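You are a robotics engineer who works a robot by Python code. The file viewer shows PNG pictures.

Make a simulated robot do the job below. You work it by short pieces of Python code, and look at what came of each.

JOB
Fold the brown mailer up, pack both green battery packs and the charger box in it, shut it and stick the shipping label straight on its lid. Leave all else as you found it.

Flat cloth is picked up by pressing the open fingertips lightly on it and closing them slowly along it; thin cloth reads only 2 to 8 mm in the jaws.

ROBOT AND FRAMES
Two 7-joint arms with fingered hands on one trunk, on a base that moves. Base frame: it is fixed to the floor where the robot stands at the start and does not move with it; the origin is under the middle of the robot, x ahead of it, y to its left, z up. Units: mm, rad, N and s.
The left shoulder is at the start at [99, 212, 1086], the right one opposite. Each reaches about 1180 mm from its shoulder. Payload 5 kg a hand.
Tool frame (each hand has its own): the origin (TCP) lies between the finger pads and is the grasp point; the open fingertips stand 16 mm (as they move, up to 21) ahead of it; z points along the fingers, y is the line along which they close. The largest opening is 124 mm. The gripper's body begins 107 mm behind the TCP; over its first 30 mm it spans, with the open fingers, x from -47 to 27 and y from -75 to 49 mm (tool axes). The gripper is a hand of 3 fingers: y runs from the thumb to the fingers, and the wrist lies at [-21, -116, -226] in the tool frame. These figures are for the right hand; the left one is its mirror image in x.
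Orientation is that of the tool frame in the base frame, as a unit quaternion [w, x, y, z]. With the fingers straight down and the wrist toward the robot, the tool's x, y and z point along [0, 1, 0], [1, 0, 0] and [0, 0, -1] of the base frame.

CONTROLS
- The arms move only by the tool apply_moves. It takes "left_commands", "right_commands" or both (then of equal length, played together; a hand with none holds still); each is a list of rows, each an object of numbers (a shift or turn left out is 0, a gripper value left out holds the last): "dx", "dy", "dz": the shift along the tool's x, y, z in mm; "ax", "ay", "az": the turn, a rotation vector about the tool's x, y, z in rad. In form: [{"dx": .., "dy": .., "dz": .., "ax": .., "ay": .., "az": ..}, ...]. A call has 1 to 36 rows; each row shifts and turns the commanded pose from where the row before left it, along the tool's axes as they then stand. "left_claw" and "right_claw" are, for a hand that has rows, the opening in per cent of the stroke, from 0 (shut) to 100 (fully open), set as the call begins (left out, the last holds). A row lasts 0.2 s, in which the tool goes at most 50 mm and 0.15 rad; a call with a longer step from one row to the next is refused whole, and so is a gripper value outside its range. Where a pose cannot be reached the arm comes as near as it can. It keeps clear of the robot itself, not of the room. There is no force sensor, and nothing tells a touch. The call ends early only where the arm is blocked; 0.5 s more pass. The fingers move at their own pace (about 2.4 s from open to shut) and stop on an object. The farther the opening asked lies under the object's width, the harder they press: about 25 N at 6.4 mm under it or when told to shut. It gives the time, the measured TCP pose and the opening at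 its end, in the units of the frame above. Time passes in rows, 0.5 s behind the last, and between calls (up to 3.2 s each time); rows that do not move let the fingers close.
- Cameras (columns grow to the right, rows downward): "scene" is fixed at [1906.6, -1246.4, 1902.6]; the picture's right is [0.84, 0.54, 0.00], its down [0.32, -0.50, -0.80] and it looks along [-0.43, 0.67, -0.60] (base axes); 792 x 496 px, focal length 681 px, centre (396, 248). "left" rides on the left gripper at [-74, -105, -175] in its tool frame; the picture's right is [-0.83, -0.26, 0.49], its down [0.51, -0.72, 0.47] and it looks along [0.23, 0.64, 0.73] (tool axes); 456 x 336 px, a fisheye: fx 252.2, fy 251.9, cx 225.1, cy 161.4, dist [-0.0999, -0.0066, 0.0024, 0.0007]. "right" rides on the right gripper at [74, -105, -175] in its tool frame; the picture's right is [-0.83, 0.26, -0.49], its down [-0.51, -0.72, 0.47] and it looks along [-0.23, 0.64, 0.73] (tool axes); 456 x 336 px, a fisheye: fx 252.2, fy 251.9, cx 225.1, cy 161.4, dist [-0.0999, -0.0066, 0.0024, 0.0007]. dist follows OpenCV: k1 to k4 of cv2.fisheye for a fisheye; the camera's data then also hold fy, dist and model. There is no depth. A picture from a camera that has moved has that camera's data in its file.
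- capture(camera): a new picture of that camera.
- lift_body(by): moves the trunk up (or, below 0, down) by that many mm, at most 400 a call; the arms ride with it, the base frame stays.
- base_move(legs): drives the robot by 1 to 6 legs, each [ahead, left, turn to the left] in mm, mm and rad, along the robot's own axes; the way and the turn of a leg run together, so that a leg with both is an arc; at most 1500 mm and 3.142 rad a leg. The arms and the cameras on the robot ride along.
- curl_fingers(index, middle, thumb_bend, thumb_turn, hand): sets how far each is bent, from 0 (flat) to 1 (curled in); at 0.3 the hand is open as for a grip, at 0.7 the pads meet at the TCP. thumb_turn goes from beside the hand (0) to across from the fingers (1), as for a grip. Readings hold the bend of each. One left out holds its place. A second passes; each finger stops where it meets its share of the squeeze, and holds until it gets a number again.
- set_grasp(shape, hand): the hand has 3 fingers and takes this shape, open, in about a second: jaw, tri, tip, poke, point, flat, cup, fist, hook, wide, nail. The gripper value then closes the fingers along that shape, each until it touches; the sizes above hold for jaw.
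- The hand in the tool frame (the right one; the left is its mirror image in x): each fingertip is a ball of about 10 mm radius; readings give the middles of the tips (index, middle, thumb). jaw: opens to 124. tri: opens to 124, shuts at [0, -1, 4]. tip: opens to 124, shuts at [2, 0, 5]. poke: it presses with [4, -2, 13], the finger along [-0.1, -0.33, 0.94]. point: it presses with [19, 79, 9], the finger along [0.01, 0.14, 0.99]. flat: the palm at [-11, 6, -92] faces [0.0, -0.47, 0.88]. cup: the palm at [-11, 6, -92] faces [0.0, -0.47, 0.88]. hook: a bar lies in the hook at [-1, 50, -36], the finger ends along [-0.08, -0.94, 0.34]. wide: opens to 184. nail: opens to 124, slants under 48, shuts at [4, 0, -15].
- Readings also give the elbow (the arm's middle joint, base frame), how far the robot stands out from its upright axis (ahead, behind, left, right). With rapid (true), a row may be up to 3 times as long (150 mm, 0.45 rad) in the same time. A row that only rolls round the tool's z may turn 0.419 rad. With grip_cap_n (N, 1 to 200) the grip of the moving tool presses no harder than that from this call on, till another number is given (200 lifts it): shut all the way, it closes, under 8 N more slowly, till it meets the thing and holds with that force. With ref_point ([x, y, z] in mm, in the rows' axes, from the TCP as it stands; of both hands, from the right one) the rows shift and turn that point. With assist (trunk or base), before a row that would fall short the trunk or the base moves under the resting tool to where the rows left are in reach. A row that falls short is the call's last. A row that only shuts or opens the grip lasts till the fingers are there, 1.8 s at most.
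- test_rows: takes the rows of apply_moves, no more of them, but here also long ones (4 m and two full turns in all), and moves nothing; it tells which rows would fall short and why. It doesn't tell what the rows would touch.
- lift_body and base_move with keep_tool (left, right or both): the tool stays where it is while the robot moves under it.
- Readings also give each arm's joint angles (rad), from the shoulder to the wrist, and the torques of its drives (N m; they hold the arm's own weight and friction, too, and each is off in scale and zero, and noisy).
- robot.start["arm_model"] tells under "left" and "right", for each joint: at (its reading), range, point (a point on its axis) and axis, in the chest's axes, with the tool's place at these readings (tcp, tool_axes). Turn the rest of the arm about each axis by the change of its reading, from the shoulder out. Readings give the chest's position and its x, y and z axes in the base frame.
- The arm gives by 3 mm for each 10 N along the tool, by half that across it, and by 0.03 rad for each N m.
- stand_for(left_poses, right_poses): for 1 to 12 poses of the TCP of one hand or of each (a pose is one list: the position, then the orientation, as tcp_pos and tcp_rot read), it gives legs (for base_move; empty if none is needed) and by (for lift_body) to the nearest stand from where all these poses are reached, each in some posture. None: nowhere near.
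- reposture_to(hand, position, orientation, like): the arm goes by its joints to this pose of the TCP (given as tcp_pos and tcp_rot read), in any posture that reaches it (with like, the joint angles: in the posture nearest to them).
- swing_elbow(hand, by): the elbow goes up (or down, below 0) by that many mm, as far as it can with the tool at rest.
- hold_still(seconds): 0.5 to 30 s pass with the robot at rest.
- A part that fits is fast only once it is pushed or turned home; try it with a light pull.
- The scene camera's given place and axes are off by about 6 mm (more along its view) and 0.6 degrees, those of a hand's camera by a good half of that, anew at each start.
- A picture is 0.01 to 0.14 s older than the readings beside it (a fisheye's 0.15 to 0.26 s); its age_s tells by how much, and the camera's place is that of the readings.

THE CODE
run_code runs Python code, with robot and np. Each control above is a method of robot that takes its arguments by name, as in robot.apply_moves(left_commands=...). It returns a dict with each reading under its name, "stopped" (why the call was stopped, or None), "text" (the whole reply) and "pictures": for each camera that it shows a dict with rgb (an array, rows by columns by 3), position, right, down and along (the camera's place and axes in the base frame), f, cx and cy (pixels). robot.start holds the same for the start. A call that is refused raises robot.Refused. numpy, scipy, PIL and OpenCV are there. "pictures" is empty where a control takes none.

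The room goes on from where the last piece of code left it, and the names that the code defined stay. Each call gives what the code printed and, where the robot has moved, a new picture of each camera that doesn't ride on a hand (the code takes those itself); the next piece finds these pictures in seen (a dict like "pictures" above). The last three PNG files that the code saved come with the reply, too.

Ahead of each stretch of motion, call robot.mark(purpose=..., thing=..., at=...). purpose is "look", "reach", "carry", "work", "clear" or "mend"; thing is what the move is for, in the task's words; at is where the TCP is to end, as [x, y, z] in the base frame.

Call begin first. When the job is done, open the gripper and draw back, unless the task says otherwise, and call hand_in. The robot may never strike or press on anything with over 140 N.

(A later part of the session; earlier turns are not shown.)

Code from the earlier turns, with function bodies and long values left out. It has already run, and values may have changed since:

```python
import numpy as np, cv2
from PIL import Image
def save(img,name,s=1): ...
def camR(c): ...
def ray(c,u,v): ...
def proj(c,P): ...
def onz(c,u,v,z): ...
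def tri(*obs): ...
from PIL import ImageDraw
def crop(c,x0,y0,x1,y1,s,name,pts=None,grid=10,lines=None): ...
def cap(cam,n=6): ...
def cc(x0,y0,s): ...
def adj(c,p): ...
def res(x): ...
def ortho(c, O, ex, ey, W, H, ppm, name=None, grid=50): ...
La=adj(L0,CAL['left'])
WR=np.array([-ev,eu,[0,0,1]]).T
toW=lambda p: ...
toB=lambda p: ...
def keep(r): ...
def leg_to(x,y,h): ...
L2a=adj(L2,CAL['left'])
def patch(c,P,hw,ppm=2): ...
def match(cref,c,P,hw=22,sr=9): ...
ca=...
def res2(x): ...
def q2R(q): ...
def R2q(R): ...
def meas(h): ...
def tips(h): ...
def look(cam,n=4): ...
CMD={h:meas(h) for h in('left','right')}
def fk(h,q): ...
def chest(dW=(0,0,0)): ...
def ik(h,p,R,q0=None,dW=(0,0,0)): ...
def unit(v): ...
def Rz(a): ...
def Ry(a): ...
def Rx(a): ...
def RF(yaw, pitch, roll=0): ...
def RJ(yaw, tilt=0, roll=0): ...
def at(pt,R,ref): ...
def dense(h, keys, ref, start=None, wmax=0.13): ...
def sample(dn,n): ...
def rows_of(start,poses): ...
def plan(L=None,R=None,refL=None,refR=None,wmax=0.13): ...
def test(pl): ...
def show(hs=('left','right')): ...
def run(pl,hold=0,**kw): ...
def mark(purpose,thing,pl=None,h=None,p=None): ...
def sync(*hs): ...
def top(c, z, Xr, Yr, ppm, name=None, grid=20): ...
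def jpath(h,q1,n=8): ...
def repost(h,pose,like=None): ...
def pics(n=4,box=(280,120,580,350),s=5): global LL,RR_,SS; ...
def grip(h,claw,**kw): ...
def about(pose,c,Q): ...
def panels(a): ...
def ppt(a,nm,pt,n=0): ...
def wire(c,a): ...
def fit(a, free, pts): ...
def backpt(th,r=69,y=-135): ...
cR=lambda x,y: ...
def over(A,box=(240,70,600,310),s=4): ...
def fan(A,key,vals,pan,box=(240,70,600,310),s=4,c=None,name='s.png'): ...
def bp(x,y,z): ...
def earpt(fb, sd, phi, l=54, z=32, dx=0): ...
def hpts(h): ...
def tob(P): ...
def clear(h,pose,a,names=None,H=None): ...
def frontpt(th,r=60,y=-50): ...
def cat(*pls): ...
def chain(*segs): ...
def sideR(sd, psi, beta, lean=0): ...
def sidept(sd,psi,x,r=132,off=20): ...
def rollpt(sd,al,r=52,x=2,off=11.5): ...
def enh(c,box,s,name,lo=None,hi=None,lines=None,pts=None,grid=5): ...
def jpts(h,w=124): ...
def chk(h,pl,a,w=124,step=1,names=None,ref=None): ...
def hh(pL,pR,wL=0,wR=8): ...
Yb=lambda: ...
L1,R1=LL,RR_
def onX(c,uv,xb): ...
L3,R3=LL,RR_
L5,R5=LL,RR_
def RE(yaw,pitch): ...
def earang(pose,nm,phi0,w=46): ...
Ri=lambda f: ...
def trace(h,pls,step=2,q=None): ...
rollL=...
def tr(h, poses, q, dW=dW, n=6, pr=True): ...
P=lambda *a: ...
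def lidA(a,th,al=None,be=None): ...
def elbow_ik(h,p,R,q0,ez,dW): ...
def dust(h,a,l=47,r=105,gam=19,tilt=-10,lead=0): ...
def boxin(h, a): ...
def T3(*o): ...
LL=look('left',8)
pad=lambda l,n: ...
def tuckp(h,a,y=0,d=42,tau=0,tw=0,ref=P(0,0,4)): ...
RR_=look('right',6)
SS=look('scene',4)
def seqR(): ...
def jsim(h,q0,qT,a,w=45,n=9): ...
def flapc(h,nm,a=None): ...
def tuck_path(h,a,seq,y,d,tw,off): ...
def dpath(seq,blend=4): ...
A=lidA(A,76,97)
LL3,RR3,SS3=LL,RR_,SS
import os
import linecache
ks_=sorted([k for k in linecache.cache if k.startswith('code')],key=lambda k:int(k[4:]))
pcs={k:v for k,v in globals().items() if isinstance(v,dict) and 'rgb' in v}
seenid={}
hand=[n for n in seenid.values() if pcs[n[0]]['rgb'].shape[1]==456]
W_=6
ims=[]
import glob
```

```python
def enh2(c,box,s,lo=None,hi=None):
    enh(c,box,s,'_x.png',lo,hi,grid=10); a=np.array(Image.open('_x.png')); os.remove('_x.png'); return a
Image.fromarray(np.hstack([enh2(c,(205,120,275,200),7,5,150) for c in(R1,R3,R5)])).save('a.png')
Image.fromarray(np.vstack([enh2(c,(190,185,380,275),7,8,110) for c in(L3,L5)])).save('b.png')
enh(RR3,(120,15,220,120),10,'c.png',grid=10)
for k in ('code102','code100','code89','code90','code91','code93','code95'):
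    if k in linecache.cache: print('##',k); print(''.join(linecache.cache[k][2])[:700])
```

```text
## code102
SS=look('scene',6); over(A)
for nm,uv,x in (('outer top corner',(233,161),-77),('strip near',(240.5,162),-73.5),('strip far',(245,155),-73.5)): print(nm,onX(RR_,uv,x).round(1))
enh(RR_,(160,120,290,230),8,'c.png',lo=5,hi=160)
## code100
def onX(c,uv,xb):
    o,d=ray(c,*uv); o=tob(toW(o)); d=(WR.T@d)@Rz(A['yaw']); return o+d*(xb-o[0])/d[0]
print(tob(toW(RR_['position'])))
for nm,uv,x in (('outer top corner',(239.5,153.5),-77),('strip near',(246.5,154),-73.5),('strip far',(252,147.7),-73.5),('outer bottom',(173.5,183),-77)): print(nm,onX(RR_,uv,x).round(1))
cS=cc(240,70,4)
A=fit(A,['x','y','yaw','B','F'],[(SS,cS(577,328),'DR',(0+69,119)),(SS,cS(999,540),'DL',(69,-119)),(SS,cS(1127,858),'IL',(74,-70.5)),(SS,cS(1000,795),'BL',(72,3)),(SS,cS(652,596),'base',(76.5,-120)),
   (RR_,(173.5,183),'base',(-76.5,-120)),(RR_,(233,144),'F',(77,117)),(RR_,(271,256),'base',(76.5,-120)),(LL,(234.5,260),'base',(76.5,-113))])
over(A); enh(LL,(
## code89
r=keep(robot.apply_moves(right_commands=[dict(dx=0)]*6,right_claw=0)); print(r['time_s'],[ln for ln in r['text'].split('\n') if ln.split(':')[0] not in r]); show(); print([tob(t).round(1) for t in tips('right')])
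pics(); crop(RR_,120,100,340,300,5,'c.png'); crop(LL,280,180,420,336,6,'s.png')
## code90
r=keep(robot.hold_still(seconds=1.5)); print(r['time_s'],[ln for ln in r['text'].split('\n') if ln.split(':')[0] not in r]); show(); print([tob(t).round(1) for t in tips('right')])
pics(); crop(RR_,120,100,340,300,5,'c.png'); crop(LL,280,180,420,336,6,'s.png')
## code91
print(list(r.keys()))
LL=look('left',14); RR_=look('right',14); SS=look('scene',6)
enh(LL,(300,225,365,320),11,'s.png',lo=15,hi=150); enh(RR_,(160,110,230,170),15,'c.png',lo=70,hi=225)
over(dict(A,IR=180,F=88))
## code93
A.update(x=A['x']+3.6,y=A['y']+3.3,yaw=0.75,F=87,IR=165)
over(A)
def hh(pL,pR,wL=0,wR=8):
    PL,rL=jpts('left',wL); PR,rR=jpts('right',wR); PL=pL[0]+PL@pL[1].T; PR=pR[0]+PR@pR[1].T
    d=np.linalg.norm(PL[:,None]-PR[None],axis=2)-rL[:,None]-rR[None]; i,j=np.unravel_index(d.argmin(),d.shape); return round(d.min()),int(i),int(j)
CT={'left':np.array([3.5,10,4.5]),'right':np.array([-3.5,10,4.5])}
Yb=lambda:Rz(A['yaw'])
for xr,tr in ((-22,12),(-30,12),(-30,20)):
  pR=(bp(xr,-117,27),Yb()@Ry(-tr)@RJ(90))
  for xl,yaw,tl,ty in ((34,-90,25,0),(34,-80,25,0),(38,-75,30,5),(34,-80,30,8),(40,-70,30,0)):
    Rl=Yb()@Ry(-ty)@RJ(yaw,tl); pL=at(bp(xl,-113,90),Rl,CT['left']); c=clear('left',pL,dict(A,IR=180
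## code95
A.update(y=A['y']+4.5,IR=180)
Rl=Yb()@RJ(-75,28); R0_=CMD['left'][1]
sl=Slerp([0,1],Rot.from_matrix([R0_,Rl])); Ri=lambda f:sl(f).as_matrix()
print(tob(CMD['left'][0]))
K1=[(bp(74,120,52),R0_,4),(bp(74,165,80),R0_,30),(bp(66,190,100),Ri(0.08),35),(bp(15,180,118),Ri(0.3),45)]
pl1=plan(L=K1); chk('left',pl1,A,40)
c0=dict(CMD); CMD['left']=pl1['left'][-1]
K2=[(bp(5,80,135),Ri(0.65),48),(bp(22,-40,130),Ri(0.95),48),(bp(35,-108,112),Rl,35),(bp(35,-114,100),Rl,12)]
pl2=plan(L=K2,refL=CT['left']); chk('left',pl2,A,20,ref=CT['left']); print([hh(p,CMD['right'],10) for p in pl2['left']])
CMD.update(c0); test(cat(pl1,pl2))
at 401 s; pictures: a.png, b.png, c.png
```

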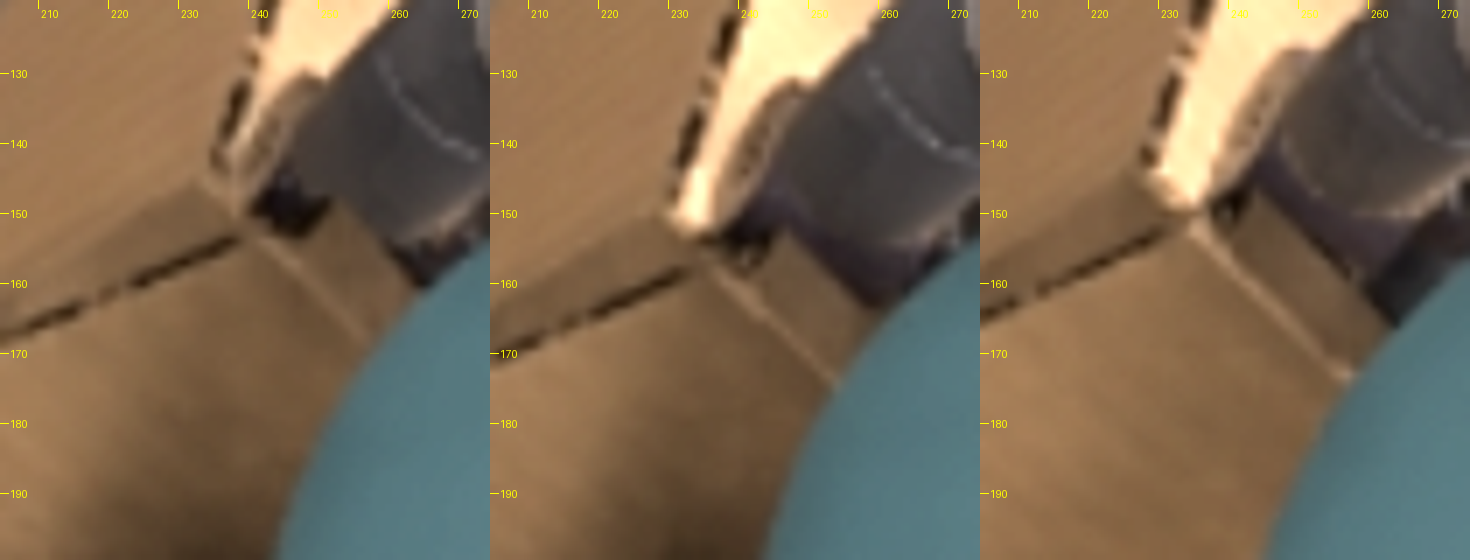

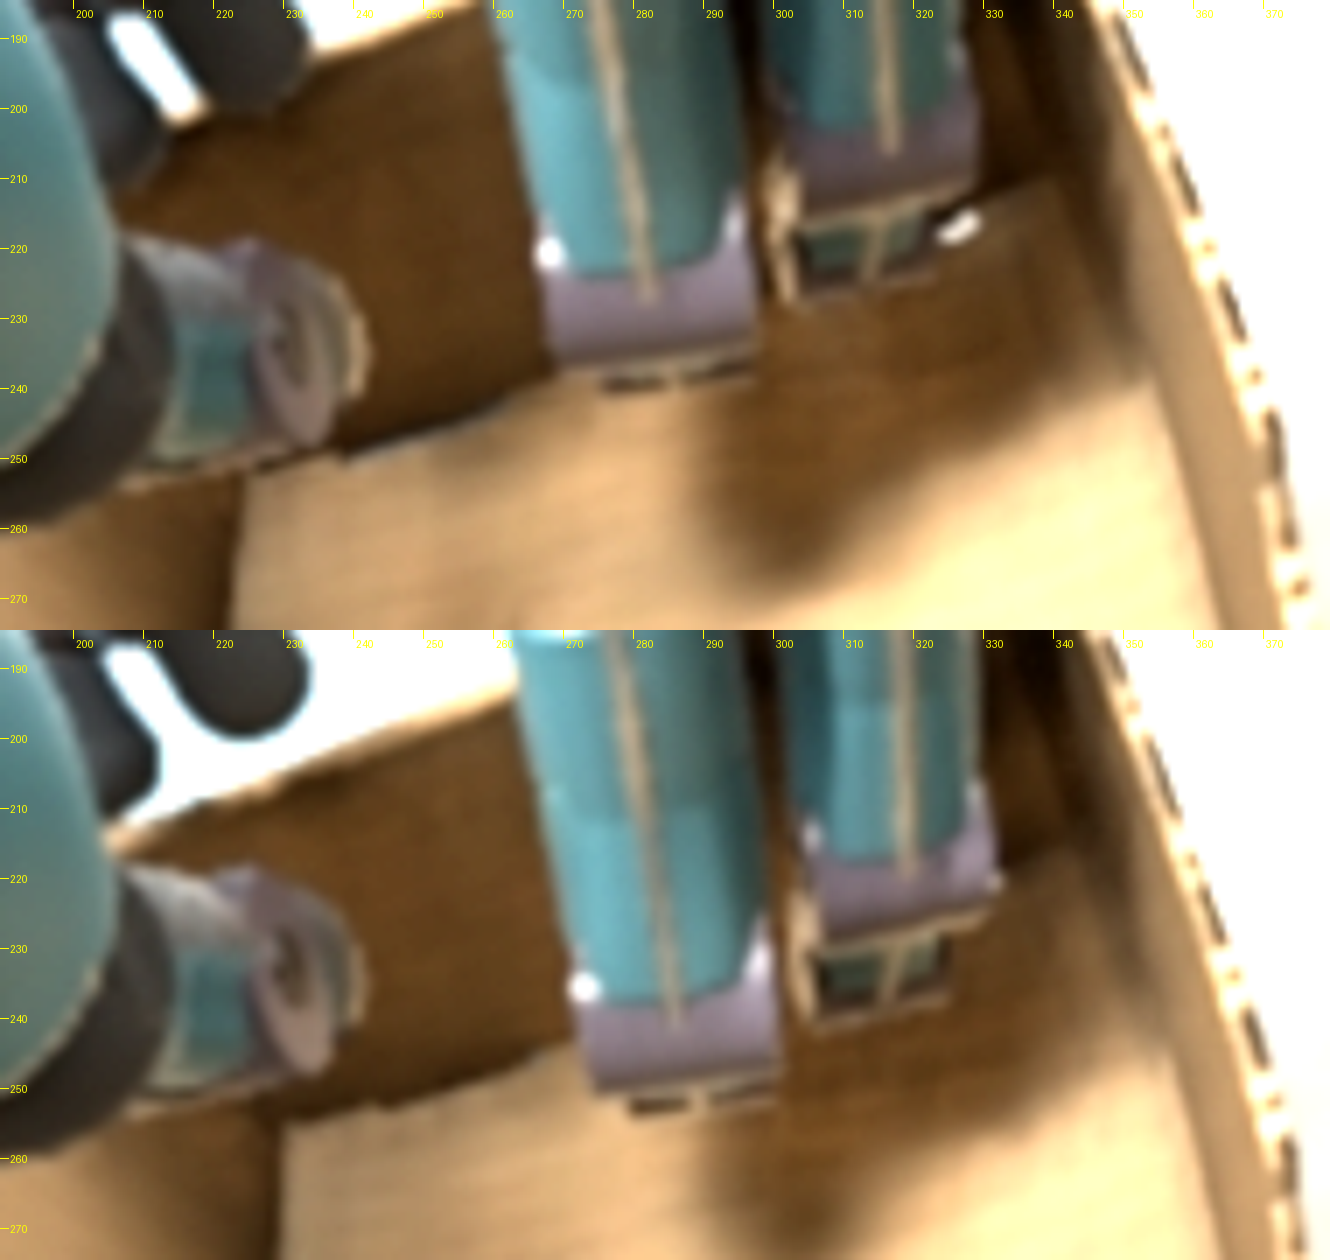

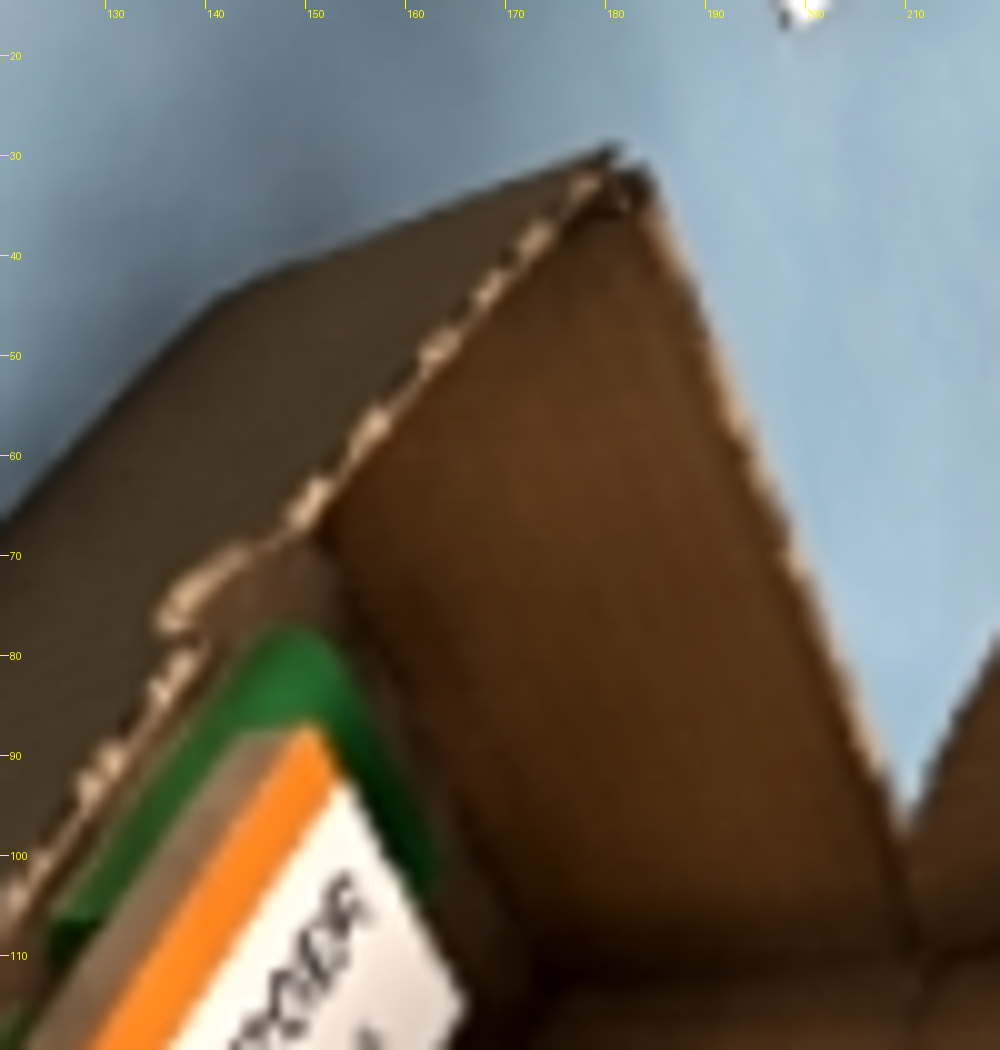

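```python
enh(SS,(385,225,460,305),12,'s.png'); Image.fromarray(np.hstack([enh2(LL,(260,130,420,260),6),enh2(RR_,(40,130,200,260),6)])).save('a.png')
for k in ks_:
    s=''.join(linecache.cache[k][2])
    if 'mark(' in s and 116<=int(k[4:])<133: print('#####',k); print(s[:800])
print([ (tob(k[0]).round().tolist(),k[2]) for k in rollL])
```

```text
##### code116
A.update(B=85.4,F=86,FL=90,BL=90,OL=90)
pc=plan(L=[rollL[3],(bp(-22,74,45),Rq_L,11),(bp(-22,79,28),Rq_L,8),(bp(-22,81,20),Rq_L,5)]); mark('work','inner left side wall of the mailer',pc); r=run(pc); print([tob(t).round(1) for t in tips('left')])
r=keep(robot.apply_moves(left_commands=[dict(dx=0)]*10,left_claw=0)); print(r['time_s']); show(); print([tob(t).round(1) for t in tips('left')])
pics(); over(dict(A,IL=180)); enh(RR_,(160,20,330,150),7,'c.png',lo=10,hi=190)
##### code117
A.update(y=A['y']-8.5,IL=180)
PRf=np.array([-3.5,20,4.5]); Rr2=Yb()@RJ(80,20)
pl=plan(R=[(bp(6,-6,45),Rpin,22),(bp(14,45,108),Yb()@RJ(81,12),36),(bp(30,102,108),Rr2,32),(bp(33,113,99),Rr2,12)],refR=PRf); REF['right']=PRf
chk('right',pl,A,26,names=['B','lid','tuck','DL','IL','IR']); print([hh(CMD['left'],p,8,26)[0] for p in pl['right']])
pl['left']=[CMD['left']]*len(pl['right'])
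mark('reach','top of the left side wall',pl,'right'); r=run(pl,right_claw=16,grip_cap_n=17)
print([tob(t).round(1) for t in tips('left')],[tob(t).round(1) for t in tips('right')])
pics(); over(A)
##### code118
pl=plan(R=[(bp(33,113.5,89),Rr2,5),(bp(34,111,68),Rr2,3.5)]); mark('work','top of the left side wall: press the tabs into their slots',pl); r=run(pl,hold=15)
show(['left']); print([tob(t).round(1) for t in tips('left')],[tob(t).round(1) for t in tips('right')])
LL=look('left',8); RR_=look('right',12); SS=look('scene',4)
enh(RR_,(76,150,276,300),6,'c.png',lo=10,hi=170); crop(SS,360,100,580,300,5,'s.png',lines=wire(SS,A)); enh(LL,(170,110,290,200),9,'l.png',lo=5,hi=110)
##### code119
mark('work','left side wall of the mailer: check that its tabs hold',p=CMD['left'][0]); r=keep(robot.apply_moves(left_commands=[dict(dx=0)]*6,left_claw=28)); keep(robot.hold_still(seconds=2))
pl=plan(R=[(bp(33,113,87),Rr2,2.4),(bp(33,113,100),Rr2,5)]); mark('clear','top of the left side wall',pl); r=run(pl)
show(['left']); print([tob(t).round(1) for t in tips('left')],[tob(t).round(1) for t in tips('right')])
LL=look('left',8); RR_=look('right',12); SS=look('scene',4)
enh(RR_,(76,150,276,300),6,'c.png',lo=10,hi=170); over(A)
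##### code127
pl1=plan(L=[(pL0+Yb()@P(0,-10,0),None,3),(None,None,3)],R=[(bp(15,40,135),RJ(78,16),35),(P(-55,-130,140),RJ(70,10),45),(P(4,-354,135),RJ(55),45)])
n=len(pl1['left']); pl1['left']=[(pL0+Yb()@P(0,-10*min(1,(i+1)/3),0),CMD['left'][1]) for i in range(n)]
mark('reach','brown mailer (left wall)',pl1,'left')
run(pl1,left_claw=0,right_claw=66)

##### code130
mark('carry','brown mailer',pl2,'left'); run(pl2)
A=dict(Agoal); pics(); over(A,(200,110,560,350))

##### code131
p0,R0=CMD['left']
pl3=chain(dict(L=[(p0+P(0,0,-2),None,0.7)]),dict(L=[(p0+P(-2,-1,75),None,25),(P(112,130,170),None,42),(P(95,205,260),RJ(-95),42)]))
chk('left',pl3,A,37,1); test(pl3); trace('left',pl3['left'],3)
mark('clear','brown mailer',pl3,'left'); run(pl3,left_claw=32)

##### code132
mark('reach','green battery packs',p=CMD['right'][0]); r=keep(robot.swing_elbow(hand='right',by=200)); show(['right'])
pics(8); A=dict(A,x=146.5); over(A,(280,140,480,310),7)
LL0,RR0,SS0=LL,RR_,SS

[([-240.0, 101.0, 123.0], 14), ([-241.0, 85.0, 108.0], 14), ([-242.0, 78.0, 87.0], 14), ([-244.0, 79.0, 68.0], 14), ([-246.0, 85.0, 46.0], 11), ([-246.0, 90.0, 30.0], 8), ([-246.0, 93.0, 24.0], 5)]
at 401 s; pictures: s.png, a.png
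```

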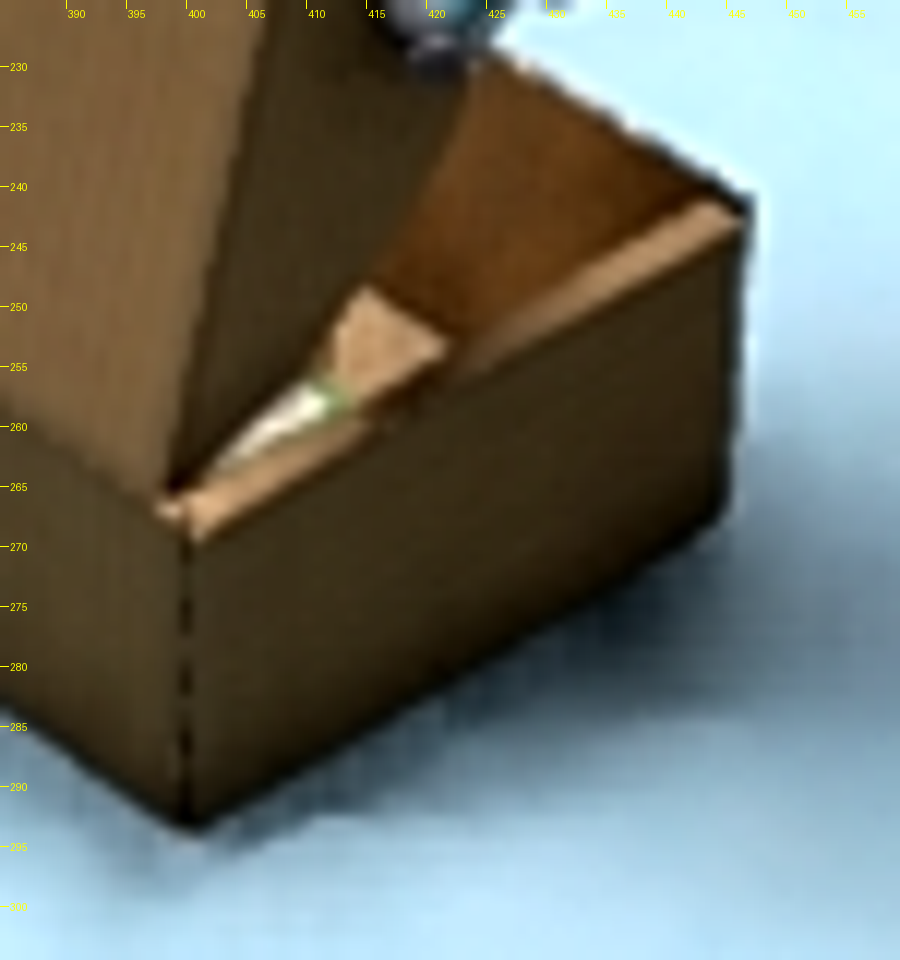

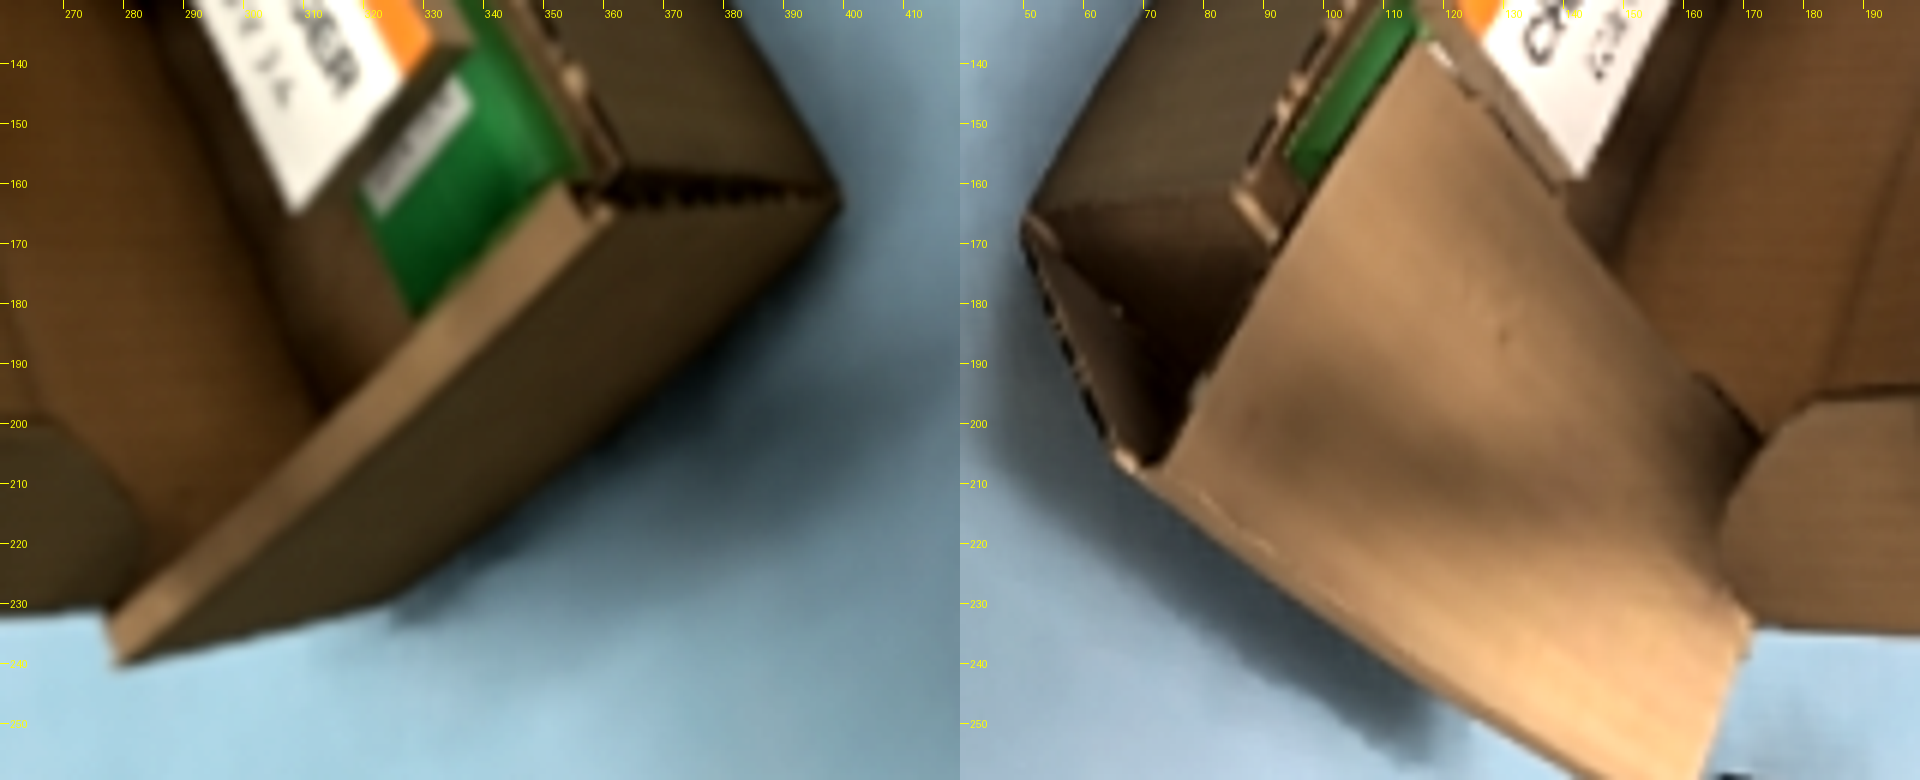

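```python
A0=dict(A)
pts=[(SS,(400.3,294),'base',(77.7,121)),(SS,(445.3,267.3),'base',(-77.5,121)),(SS,(447.3,240.8),'F',(77,-118)),(SS,(401,269.7),'OL',(77,-77)),(SS,(336.5,249.3),'base',(77.7,-120)),(SS,(325.7,221.5),'OR',(77,77)),(SS,(397.7,267),'lid',(0,108.5)),(SS,(409.5,208.5),'lid',(149,107)),(SS,(347,171.5),'lid',(149,-107)),
(LL,(399.7,163.5),'base',(-77,121)),(LL,(324,230),'base',(77,121)),(LL,(278.5,241),'OL',(77,-77)),(LL,(362,164.5),'OL',(77,77)),(LL,(363,158),'F',(77,-117)),(LL,(266,26),'F',(77,117)),(LL,(270,42),'IR',(74,-70.5)),
(RR_,(50,166),'base',(-77,-121)),(RR_,(86,162),'F',(77,117)),(RR_,(65,206),'OR',(77,-77)),(RR_,(157,267),'OR',(77,77)),(RR_,(116,135),'IR',(74,-70.5)),(RR_,(141,44.5),'base',(-77,121)),(RR_,(180,31),'F',(77,-117))]
A=fit(dict(A,OR=68,IR=112,z=-0.5,tilt=0.),['x','y','z','yaw','tilt','B','F','lid','OR','IR','OL'],pts)
for c,uv,nm,pt in pts: print(nm,pt,(proj(c,toB(ppt(A,nm,pt)))[0]-uv).round(1))
print(flapc('left','DL'),flapc('right','DR')); over(A,(270,110,480,310),6)
```

```text
{'x': 156.7, 'y': -39.7, 'z': 0.8, 'yaw': -0.9, 'tilt': 0.8, 'B': 91.1, 'F': 86.5, 'lid': 11.6, 'OR': 62.2, 'IR': 112.6, 'OL': 89.6} px 2.2
base (77.7, 121) [-0.8  0.9]
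base (-77.5, 121) [-0.3  0.9]
F (77, -118) [-0.2  1.3]
OL (77, -77) [-0.7 -0.7]
base (77.7, -120) [-0.9  0.3]
OR (77, 77) [0.3 0.1]
lid (0, 108.5) [-0.3 -0.5]
lid (149, 107) [-0.4 -0.3]
lid (149, -107) [0.4 0.2]
base (-77, 121) [2.1 0.6]
base (77, 121) [0.2 0.2]
OL (77, -77) [-0.5 -0.7]
OL (77, 77) [0.2 0.9]
F (77, -117) [0.4 0.5]
F (77, 117) [-0.3 -1.9]
IR (74, -70.5) [ 0.3 -1.1]
base (-77, -121) [-0.9  2.2]
F (77, 117) [0.6 1. ]
OR (77, -77) [ 0.2 -0. ]
OR (77, 77) [-0.2 -0.7]
IR (74, -70.5) [0.  0.3]
base (-77, 121) [ 0.2 -1.3]
F (77, -117) [ 1.1 -1.6]
[[49.2, -94.3, 4.1], [26.0, -108.6, 6.8], [43.0, -100.4, -11.5]] [[50.0, 94.5, 9.8], [32.2, 105.8, 8.4], [45.1, 99.9, -9.0]]
at 401 s; pictures: s.png, l.png
```

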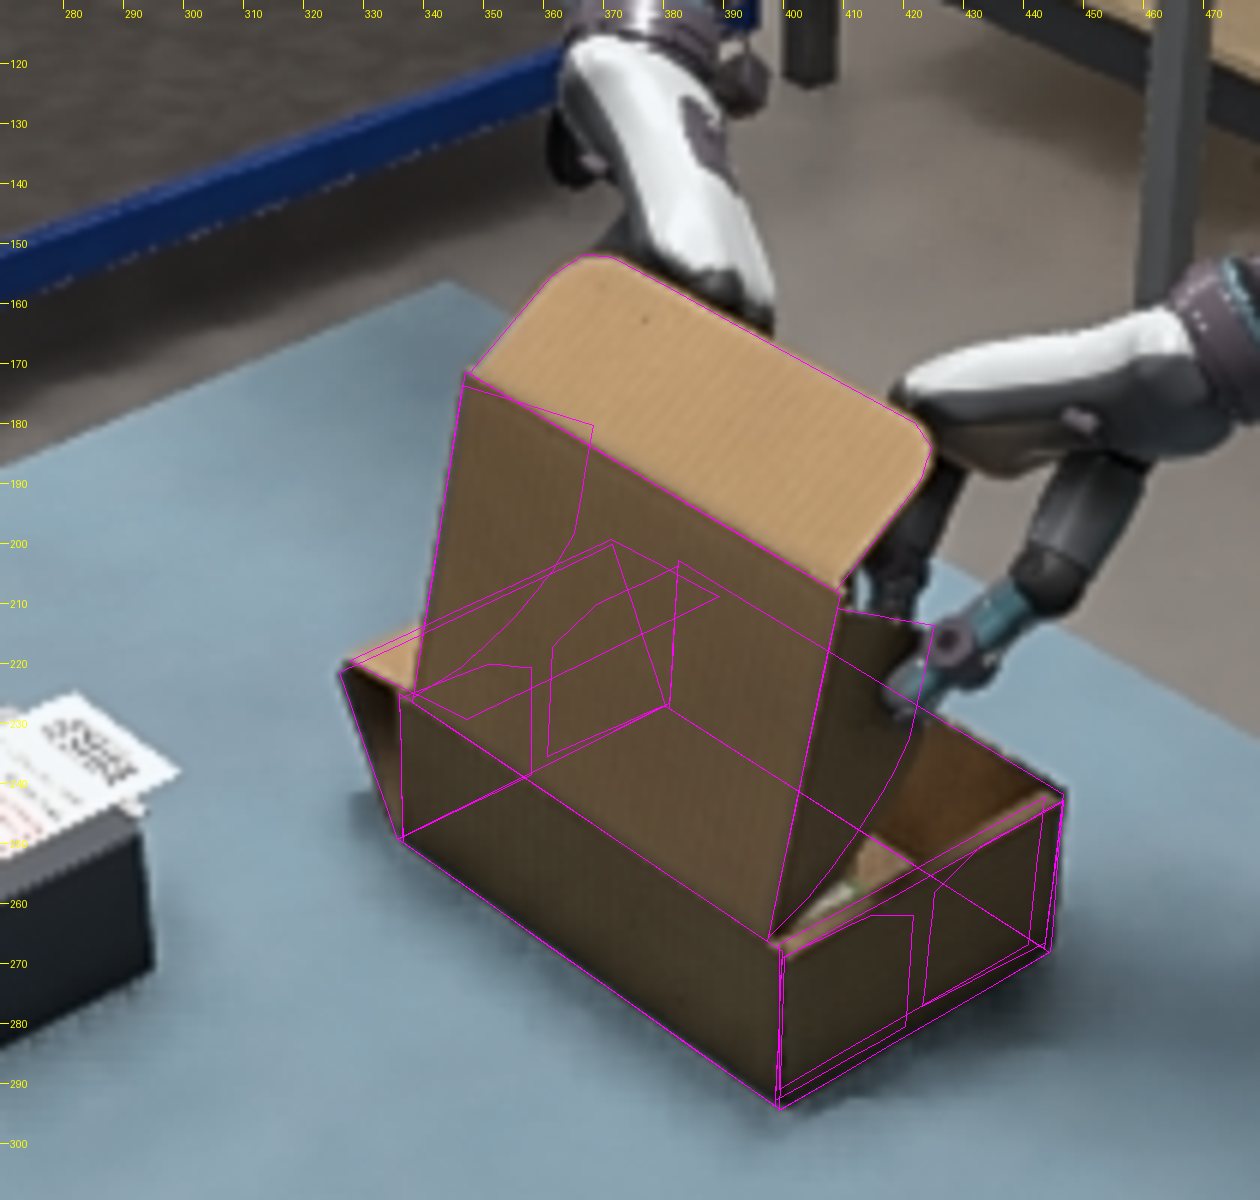

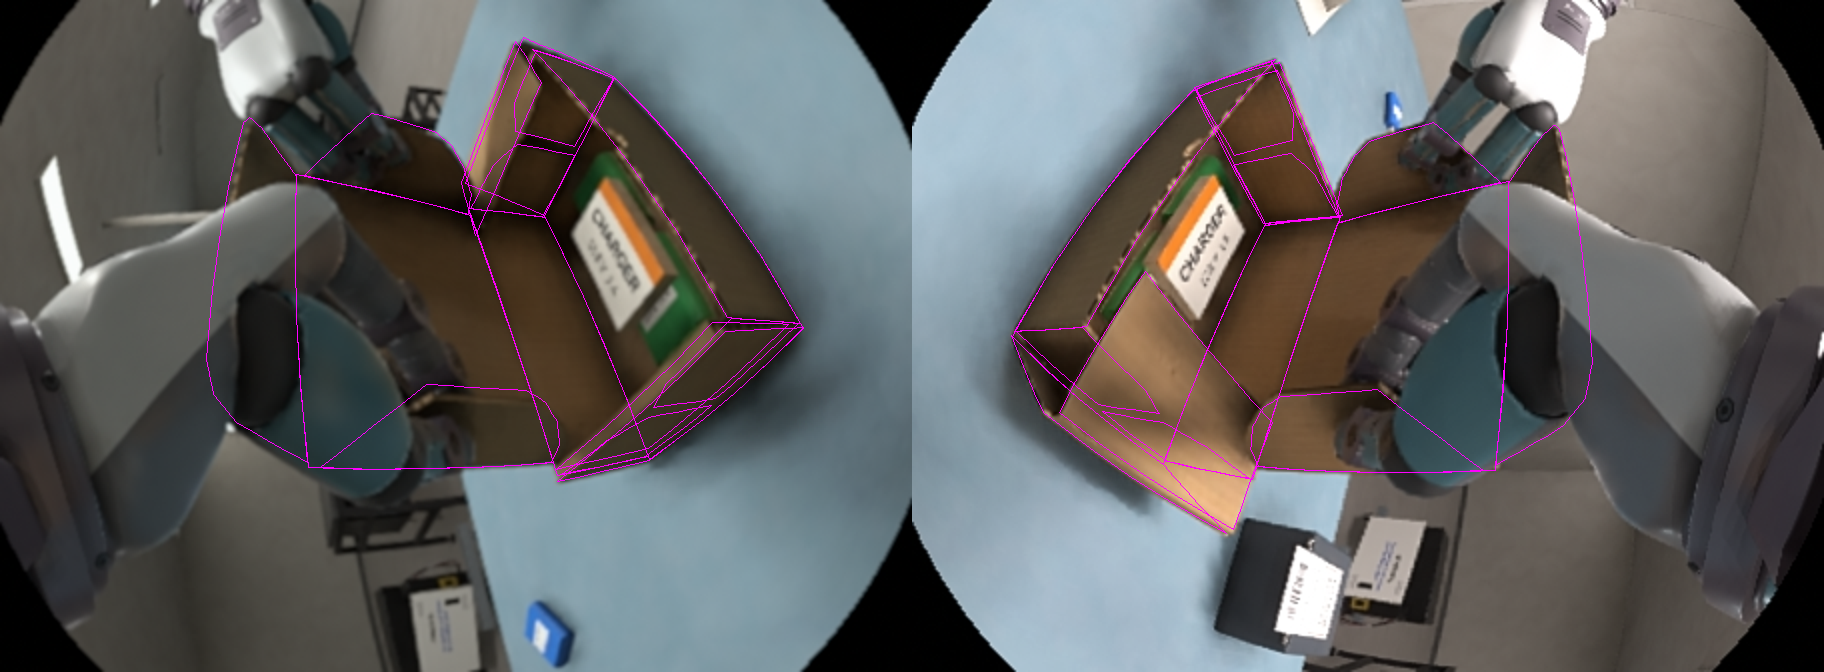

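```python
def topb(c,z,Xr,Yr,ppm,lo=None,hi=None):
    a=c['rgb'].astype(float); cc_=dict(c,rgb=np.clip((a-(lo or 0))/((hi or 255)-(lo or 0))*255,0,255).astype(np.uint8))
    return np.array(ortho(cc_,toB(bp(0,0,z)),-WR@Yb()[:,1],WR@Yb()[:,0],(-Yr[1],-Yr[0]),Xr,ppm,None,20))
Image.fromarray(np.vstack([topb(LL,20,(-70,70),(-130,130),3.5,0,170),topb(RR_,20,(-70,70),(-130,130),3.5,0,200)])).save('t.png')
def Tb(*o):
    p,e=tri(*o); return tob(toW(p)).round(1),e
print('charger',Tb((LL,302.3,88.7),(RR_,122.5,130.5)),Tb((LL,285.3,116.5),(RR_,142.7,159.3)),Tb((LL,332,135),(RR_,150.3,87.3)),Tb((LL,308.5,165.3),(RR_,166.3,115.3)))
```

```text
charger (array([-33. , -33.7,  34.8]), [0.2, 0.2]) (array([ 20.6, -35.4,  35.2]), [0.8, 0.8]) (array([-33.1,  48.3,  34.9]), [0.8, 0.8]) (array([22.8, 49. , 35.4]), [0.4, 0.4])
at 401 s; pictures: t.png
```

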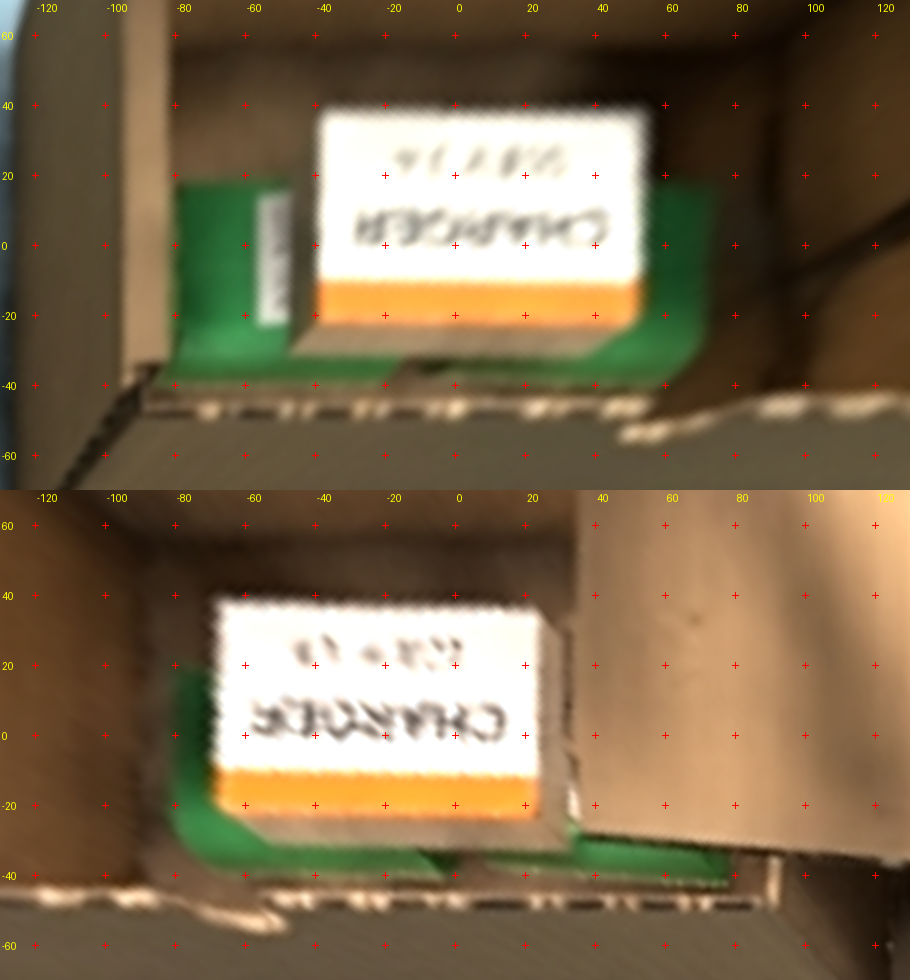

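```python
A.update(z=-0.5,tilt=0.)
aR=dict(A,lid=5,DL=50,DR=50)
pl={}
for h,sg in(('left',1),('right',-1)):
    p0,R0=CMD[h]
    pl[h]=[(p0+Yb()@P(2,sg*2,1),R0),(p0+Yb()@P(5,sg*4,3),R0),(p0+Yb()@P(7,sg*6,4),R0)]
k=dict(CMD); CMD.update({h:pl[h][-1] for h in pl})
p2=plan(L=[(k['left'][0]+Yb()@P(-18,8,16),None,16),(k['left'][0]+Yb()@P(-48,6,18),None,22)],R=[(k['right'][0]+Yb()@P(-18,-10,14),None,16),(k['right'][0]+Yb()@P(-45,-20,8),Ry(8)@k['right'][1],22)]); CMD.update(k)
pl={h:pl[h]+p2[h] for h in pl}; chk('right',pl,aR,62,1)
mark('mend','right side wall of the mailer',pl,'right'); run(pl,left_claw=50,right_claw=50)
pics(6); over(aR,(270,110,480,310),6)
```

```text
[  10. -104.  166.] [('DR', -1, 8), ('lid', 24, 4), ('tuck', 37, 6)] low 147
[  13. -106.  168.] [('DR', -5, 8), ('lid', 21, 4), ('tuck', 34, 6)] low 149
[  15. -108.  169.] [('DR', -7, 8), ('lid', 19, 4), ('tuck', 32, 6)] low 150
[   5. -109.  176.] [('DR', -1, 8), ('lid', 28, 4), ('tuck', 33, 6)] low 157
[  -7. -111.  178.] [('DR', 10, 8), ('tuck', 39, 6), ('lid', 40, 4)] low 160
[ -22. -115.  177.] [('DR', 25, 8), ('tuck', 47, 6), ('lid', 54, 4)] low 159
[ -37. -122.  173.] [('DR', 42, 8), ('tuck', 58, 6), ('lid', 69, 4)] low 154
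t 403.6 rows 7
left tcp [119.2  71.2 186.1] off [-4.4 -4.7  2. ] rot mrad [ 0.  -2.  -0.4] ref off [-4.4 -4.7  2. ] w 62.2 [0.5, 0.5, 0.5, 1.0]
   tips [[120.8, 31.2, 176.8], [136.6, 31.3, 195.6], [117.0, 113.2, 182.9]] elbow [-213.  573.  445.] q [1.335, 1.159, -1.634, 2.334, 0.379, -0.614, -0.012]
right tcp [ 118.4 -158.3  176.5] off [0.7 2.3 3.9] rot mrad [-1.6 -1.1  2.4] ref off [0.7 2.3 3.9] w 61.3 [0.5, 0.5, 0.5, 1.0]
   tips [[120.5, -118.7, 167.9], [138.3, -119.5, 181.6], [114.5, -199.7, 174.0]] elbow [-184. -667.  429.] q [1.335, 1.019, -1.578, 2.272, 0.625, -0.714, -0.105]
at 404 s; pictures: scene, s.png, l.png
```

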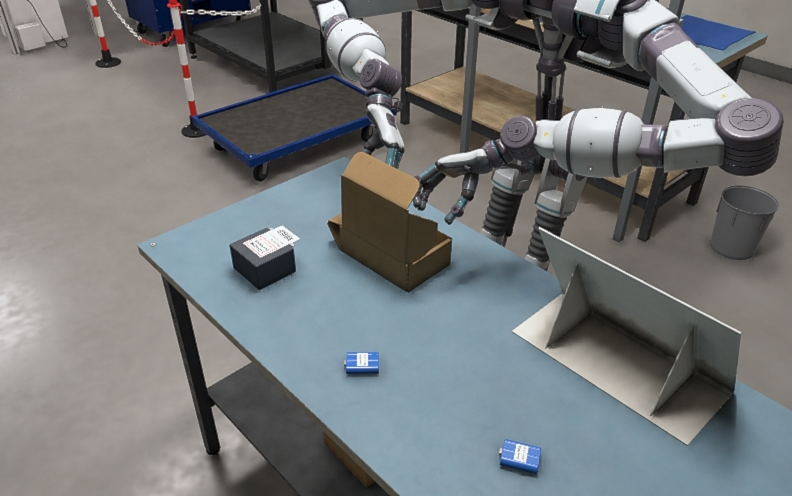

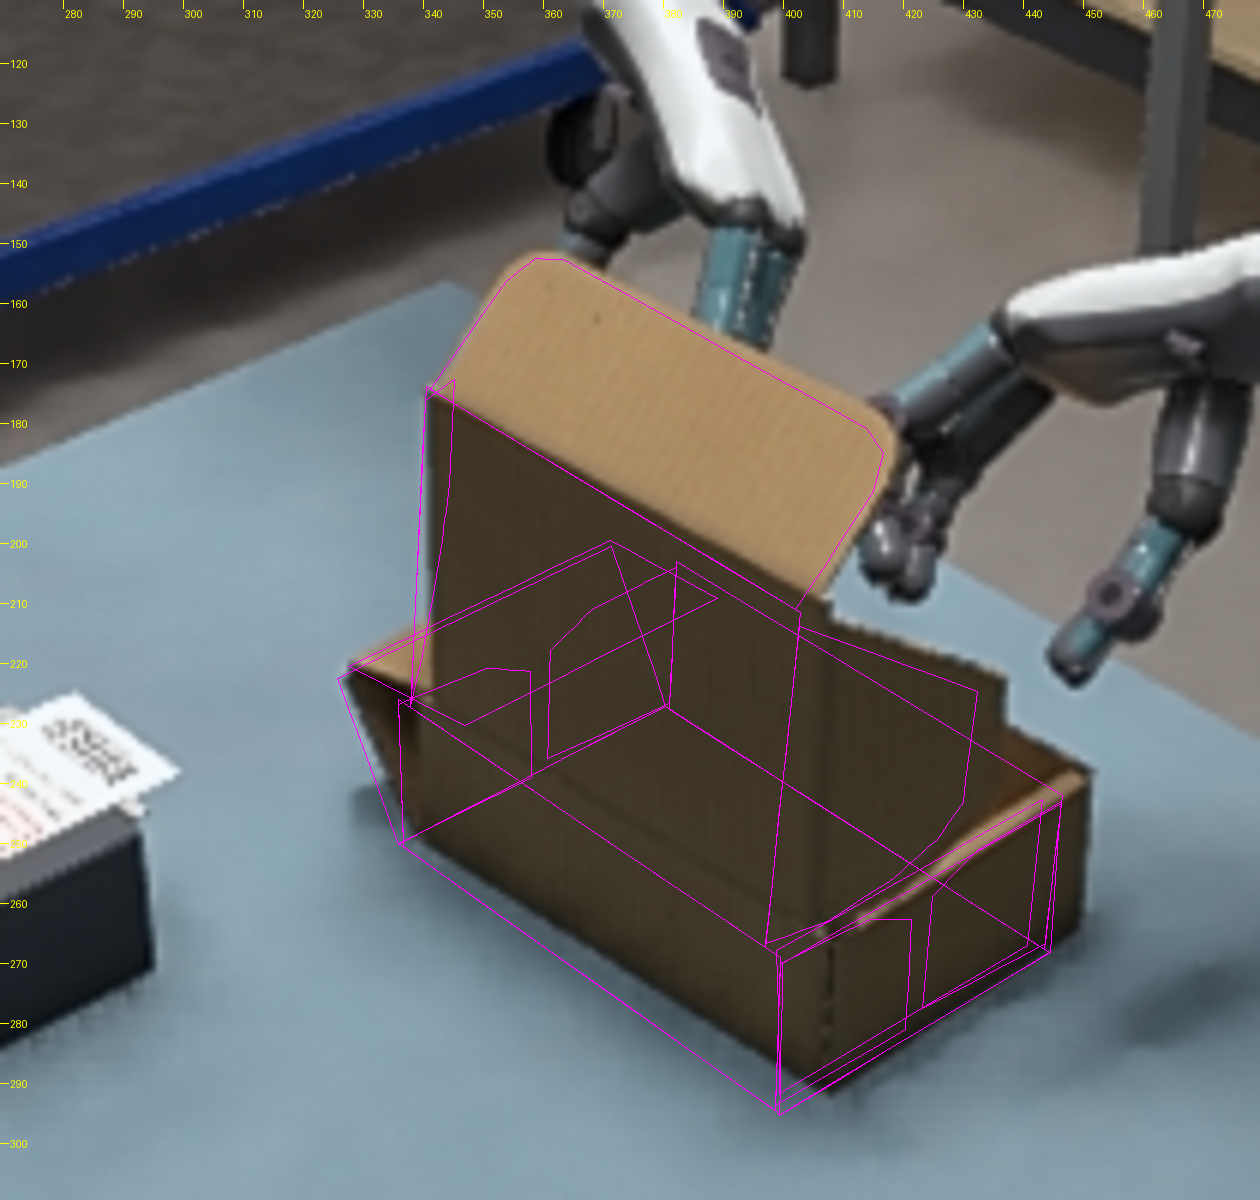

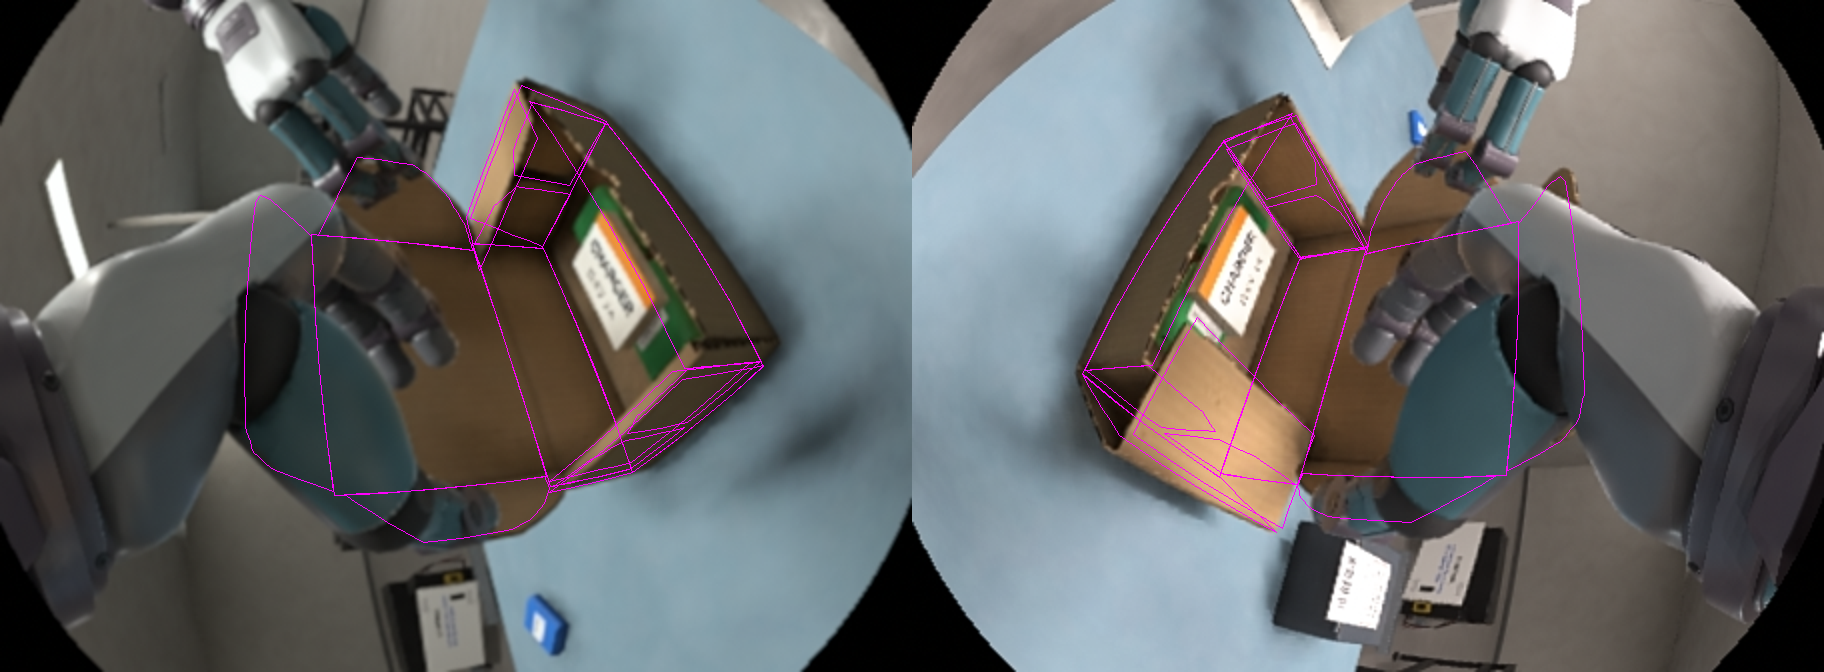

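```python
pics(10)
pts=[(SS,(407.5,291.7),'base',(77.7,121)),(SS,(450,264),'base',(-77.5,121)),(SS,(451.7,237.8),'F',(77,-118)),(SS,(340.3,249.7),'base',(77.7,-120)),(SS,(327.3,221),'OR',(77,77)),(SS,(406,264.7),'lid',(0,108.5)),(SS,(407.5,208.5),'lid',(149,107)),(SS,(341,174.3),'lid',(149,-107)),(SS,(437,222),'DL',(69,-119)),(SS,(415.5,177.5),'tuck',(71,86)),(SS,(363,151.3),'tuck',(71,-86)),
(LL,(389.5,171.5),'base',(-77,121)),(LL,(262,39.3),'OR',(77,-77)),(LL,(347,170.5),'F',(77,-117)),
(RR_,(83,186),'base',(-77,-121)),(RR_,(97.5,222),'OR',(77,-77)),(RR_,(183,265),'OR',(77,77)),(RR_,(142,157),'IR',(74,-70.5)),(RR_,(153.5,60.5),'base',(-77,121)),(RR_,(186,48),'F',(77,-117)),(RR_,(118.5,178.5),'F',(77,117))]
A=fit(dict(aR,x=143,yaw=3),['x','y','yaw','B','F','lid','OR','IR','DL','tuck'],pts); A['DR']=A['DL']
over(A,(270,110,480,310),6); Image.fromarray(np.vstack([topb(LL,19.5,(-70,70),(-130,130),3.5,0,170),topb(RR_,19.5,(-70,70),(-130,130),3.5,0,230)])).save('t.png')
```

```text
{'x': 145.0, 'y': -37.5, 'yaw': 2.1, 'B': 94.1, 'F': 87.8, 'lid': -2.3, 'OR': 59.3, 'IR': 106.9, 'DL': 47.7, 'tuck': 39.9} px 3.6
at 404 s; pictures: s.png, l.png, t.png
```

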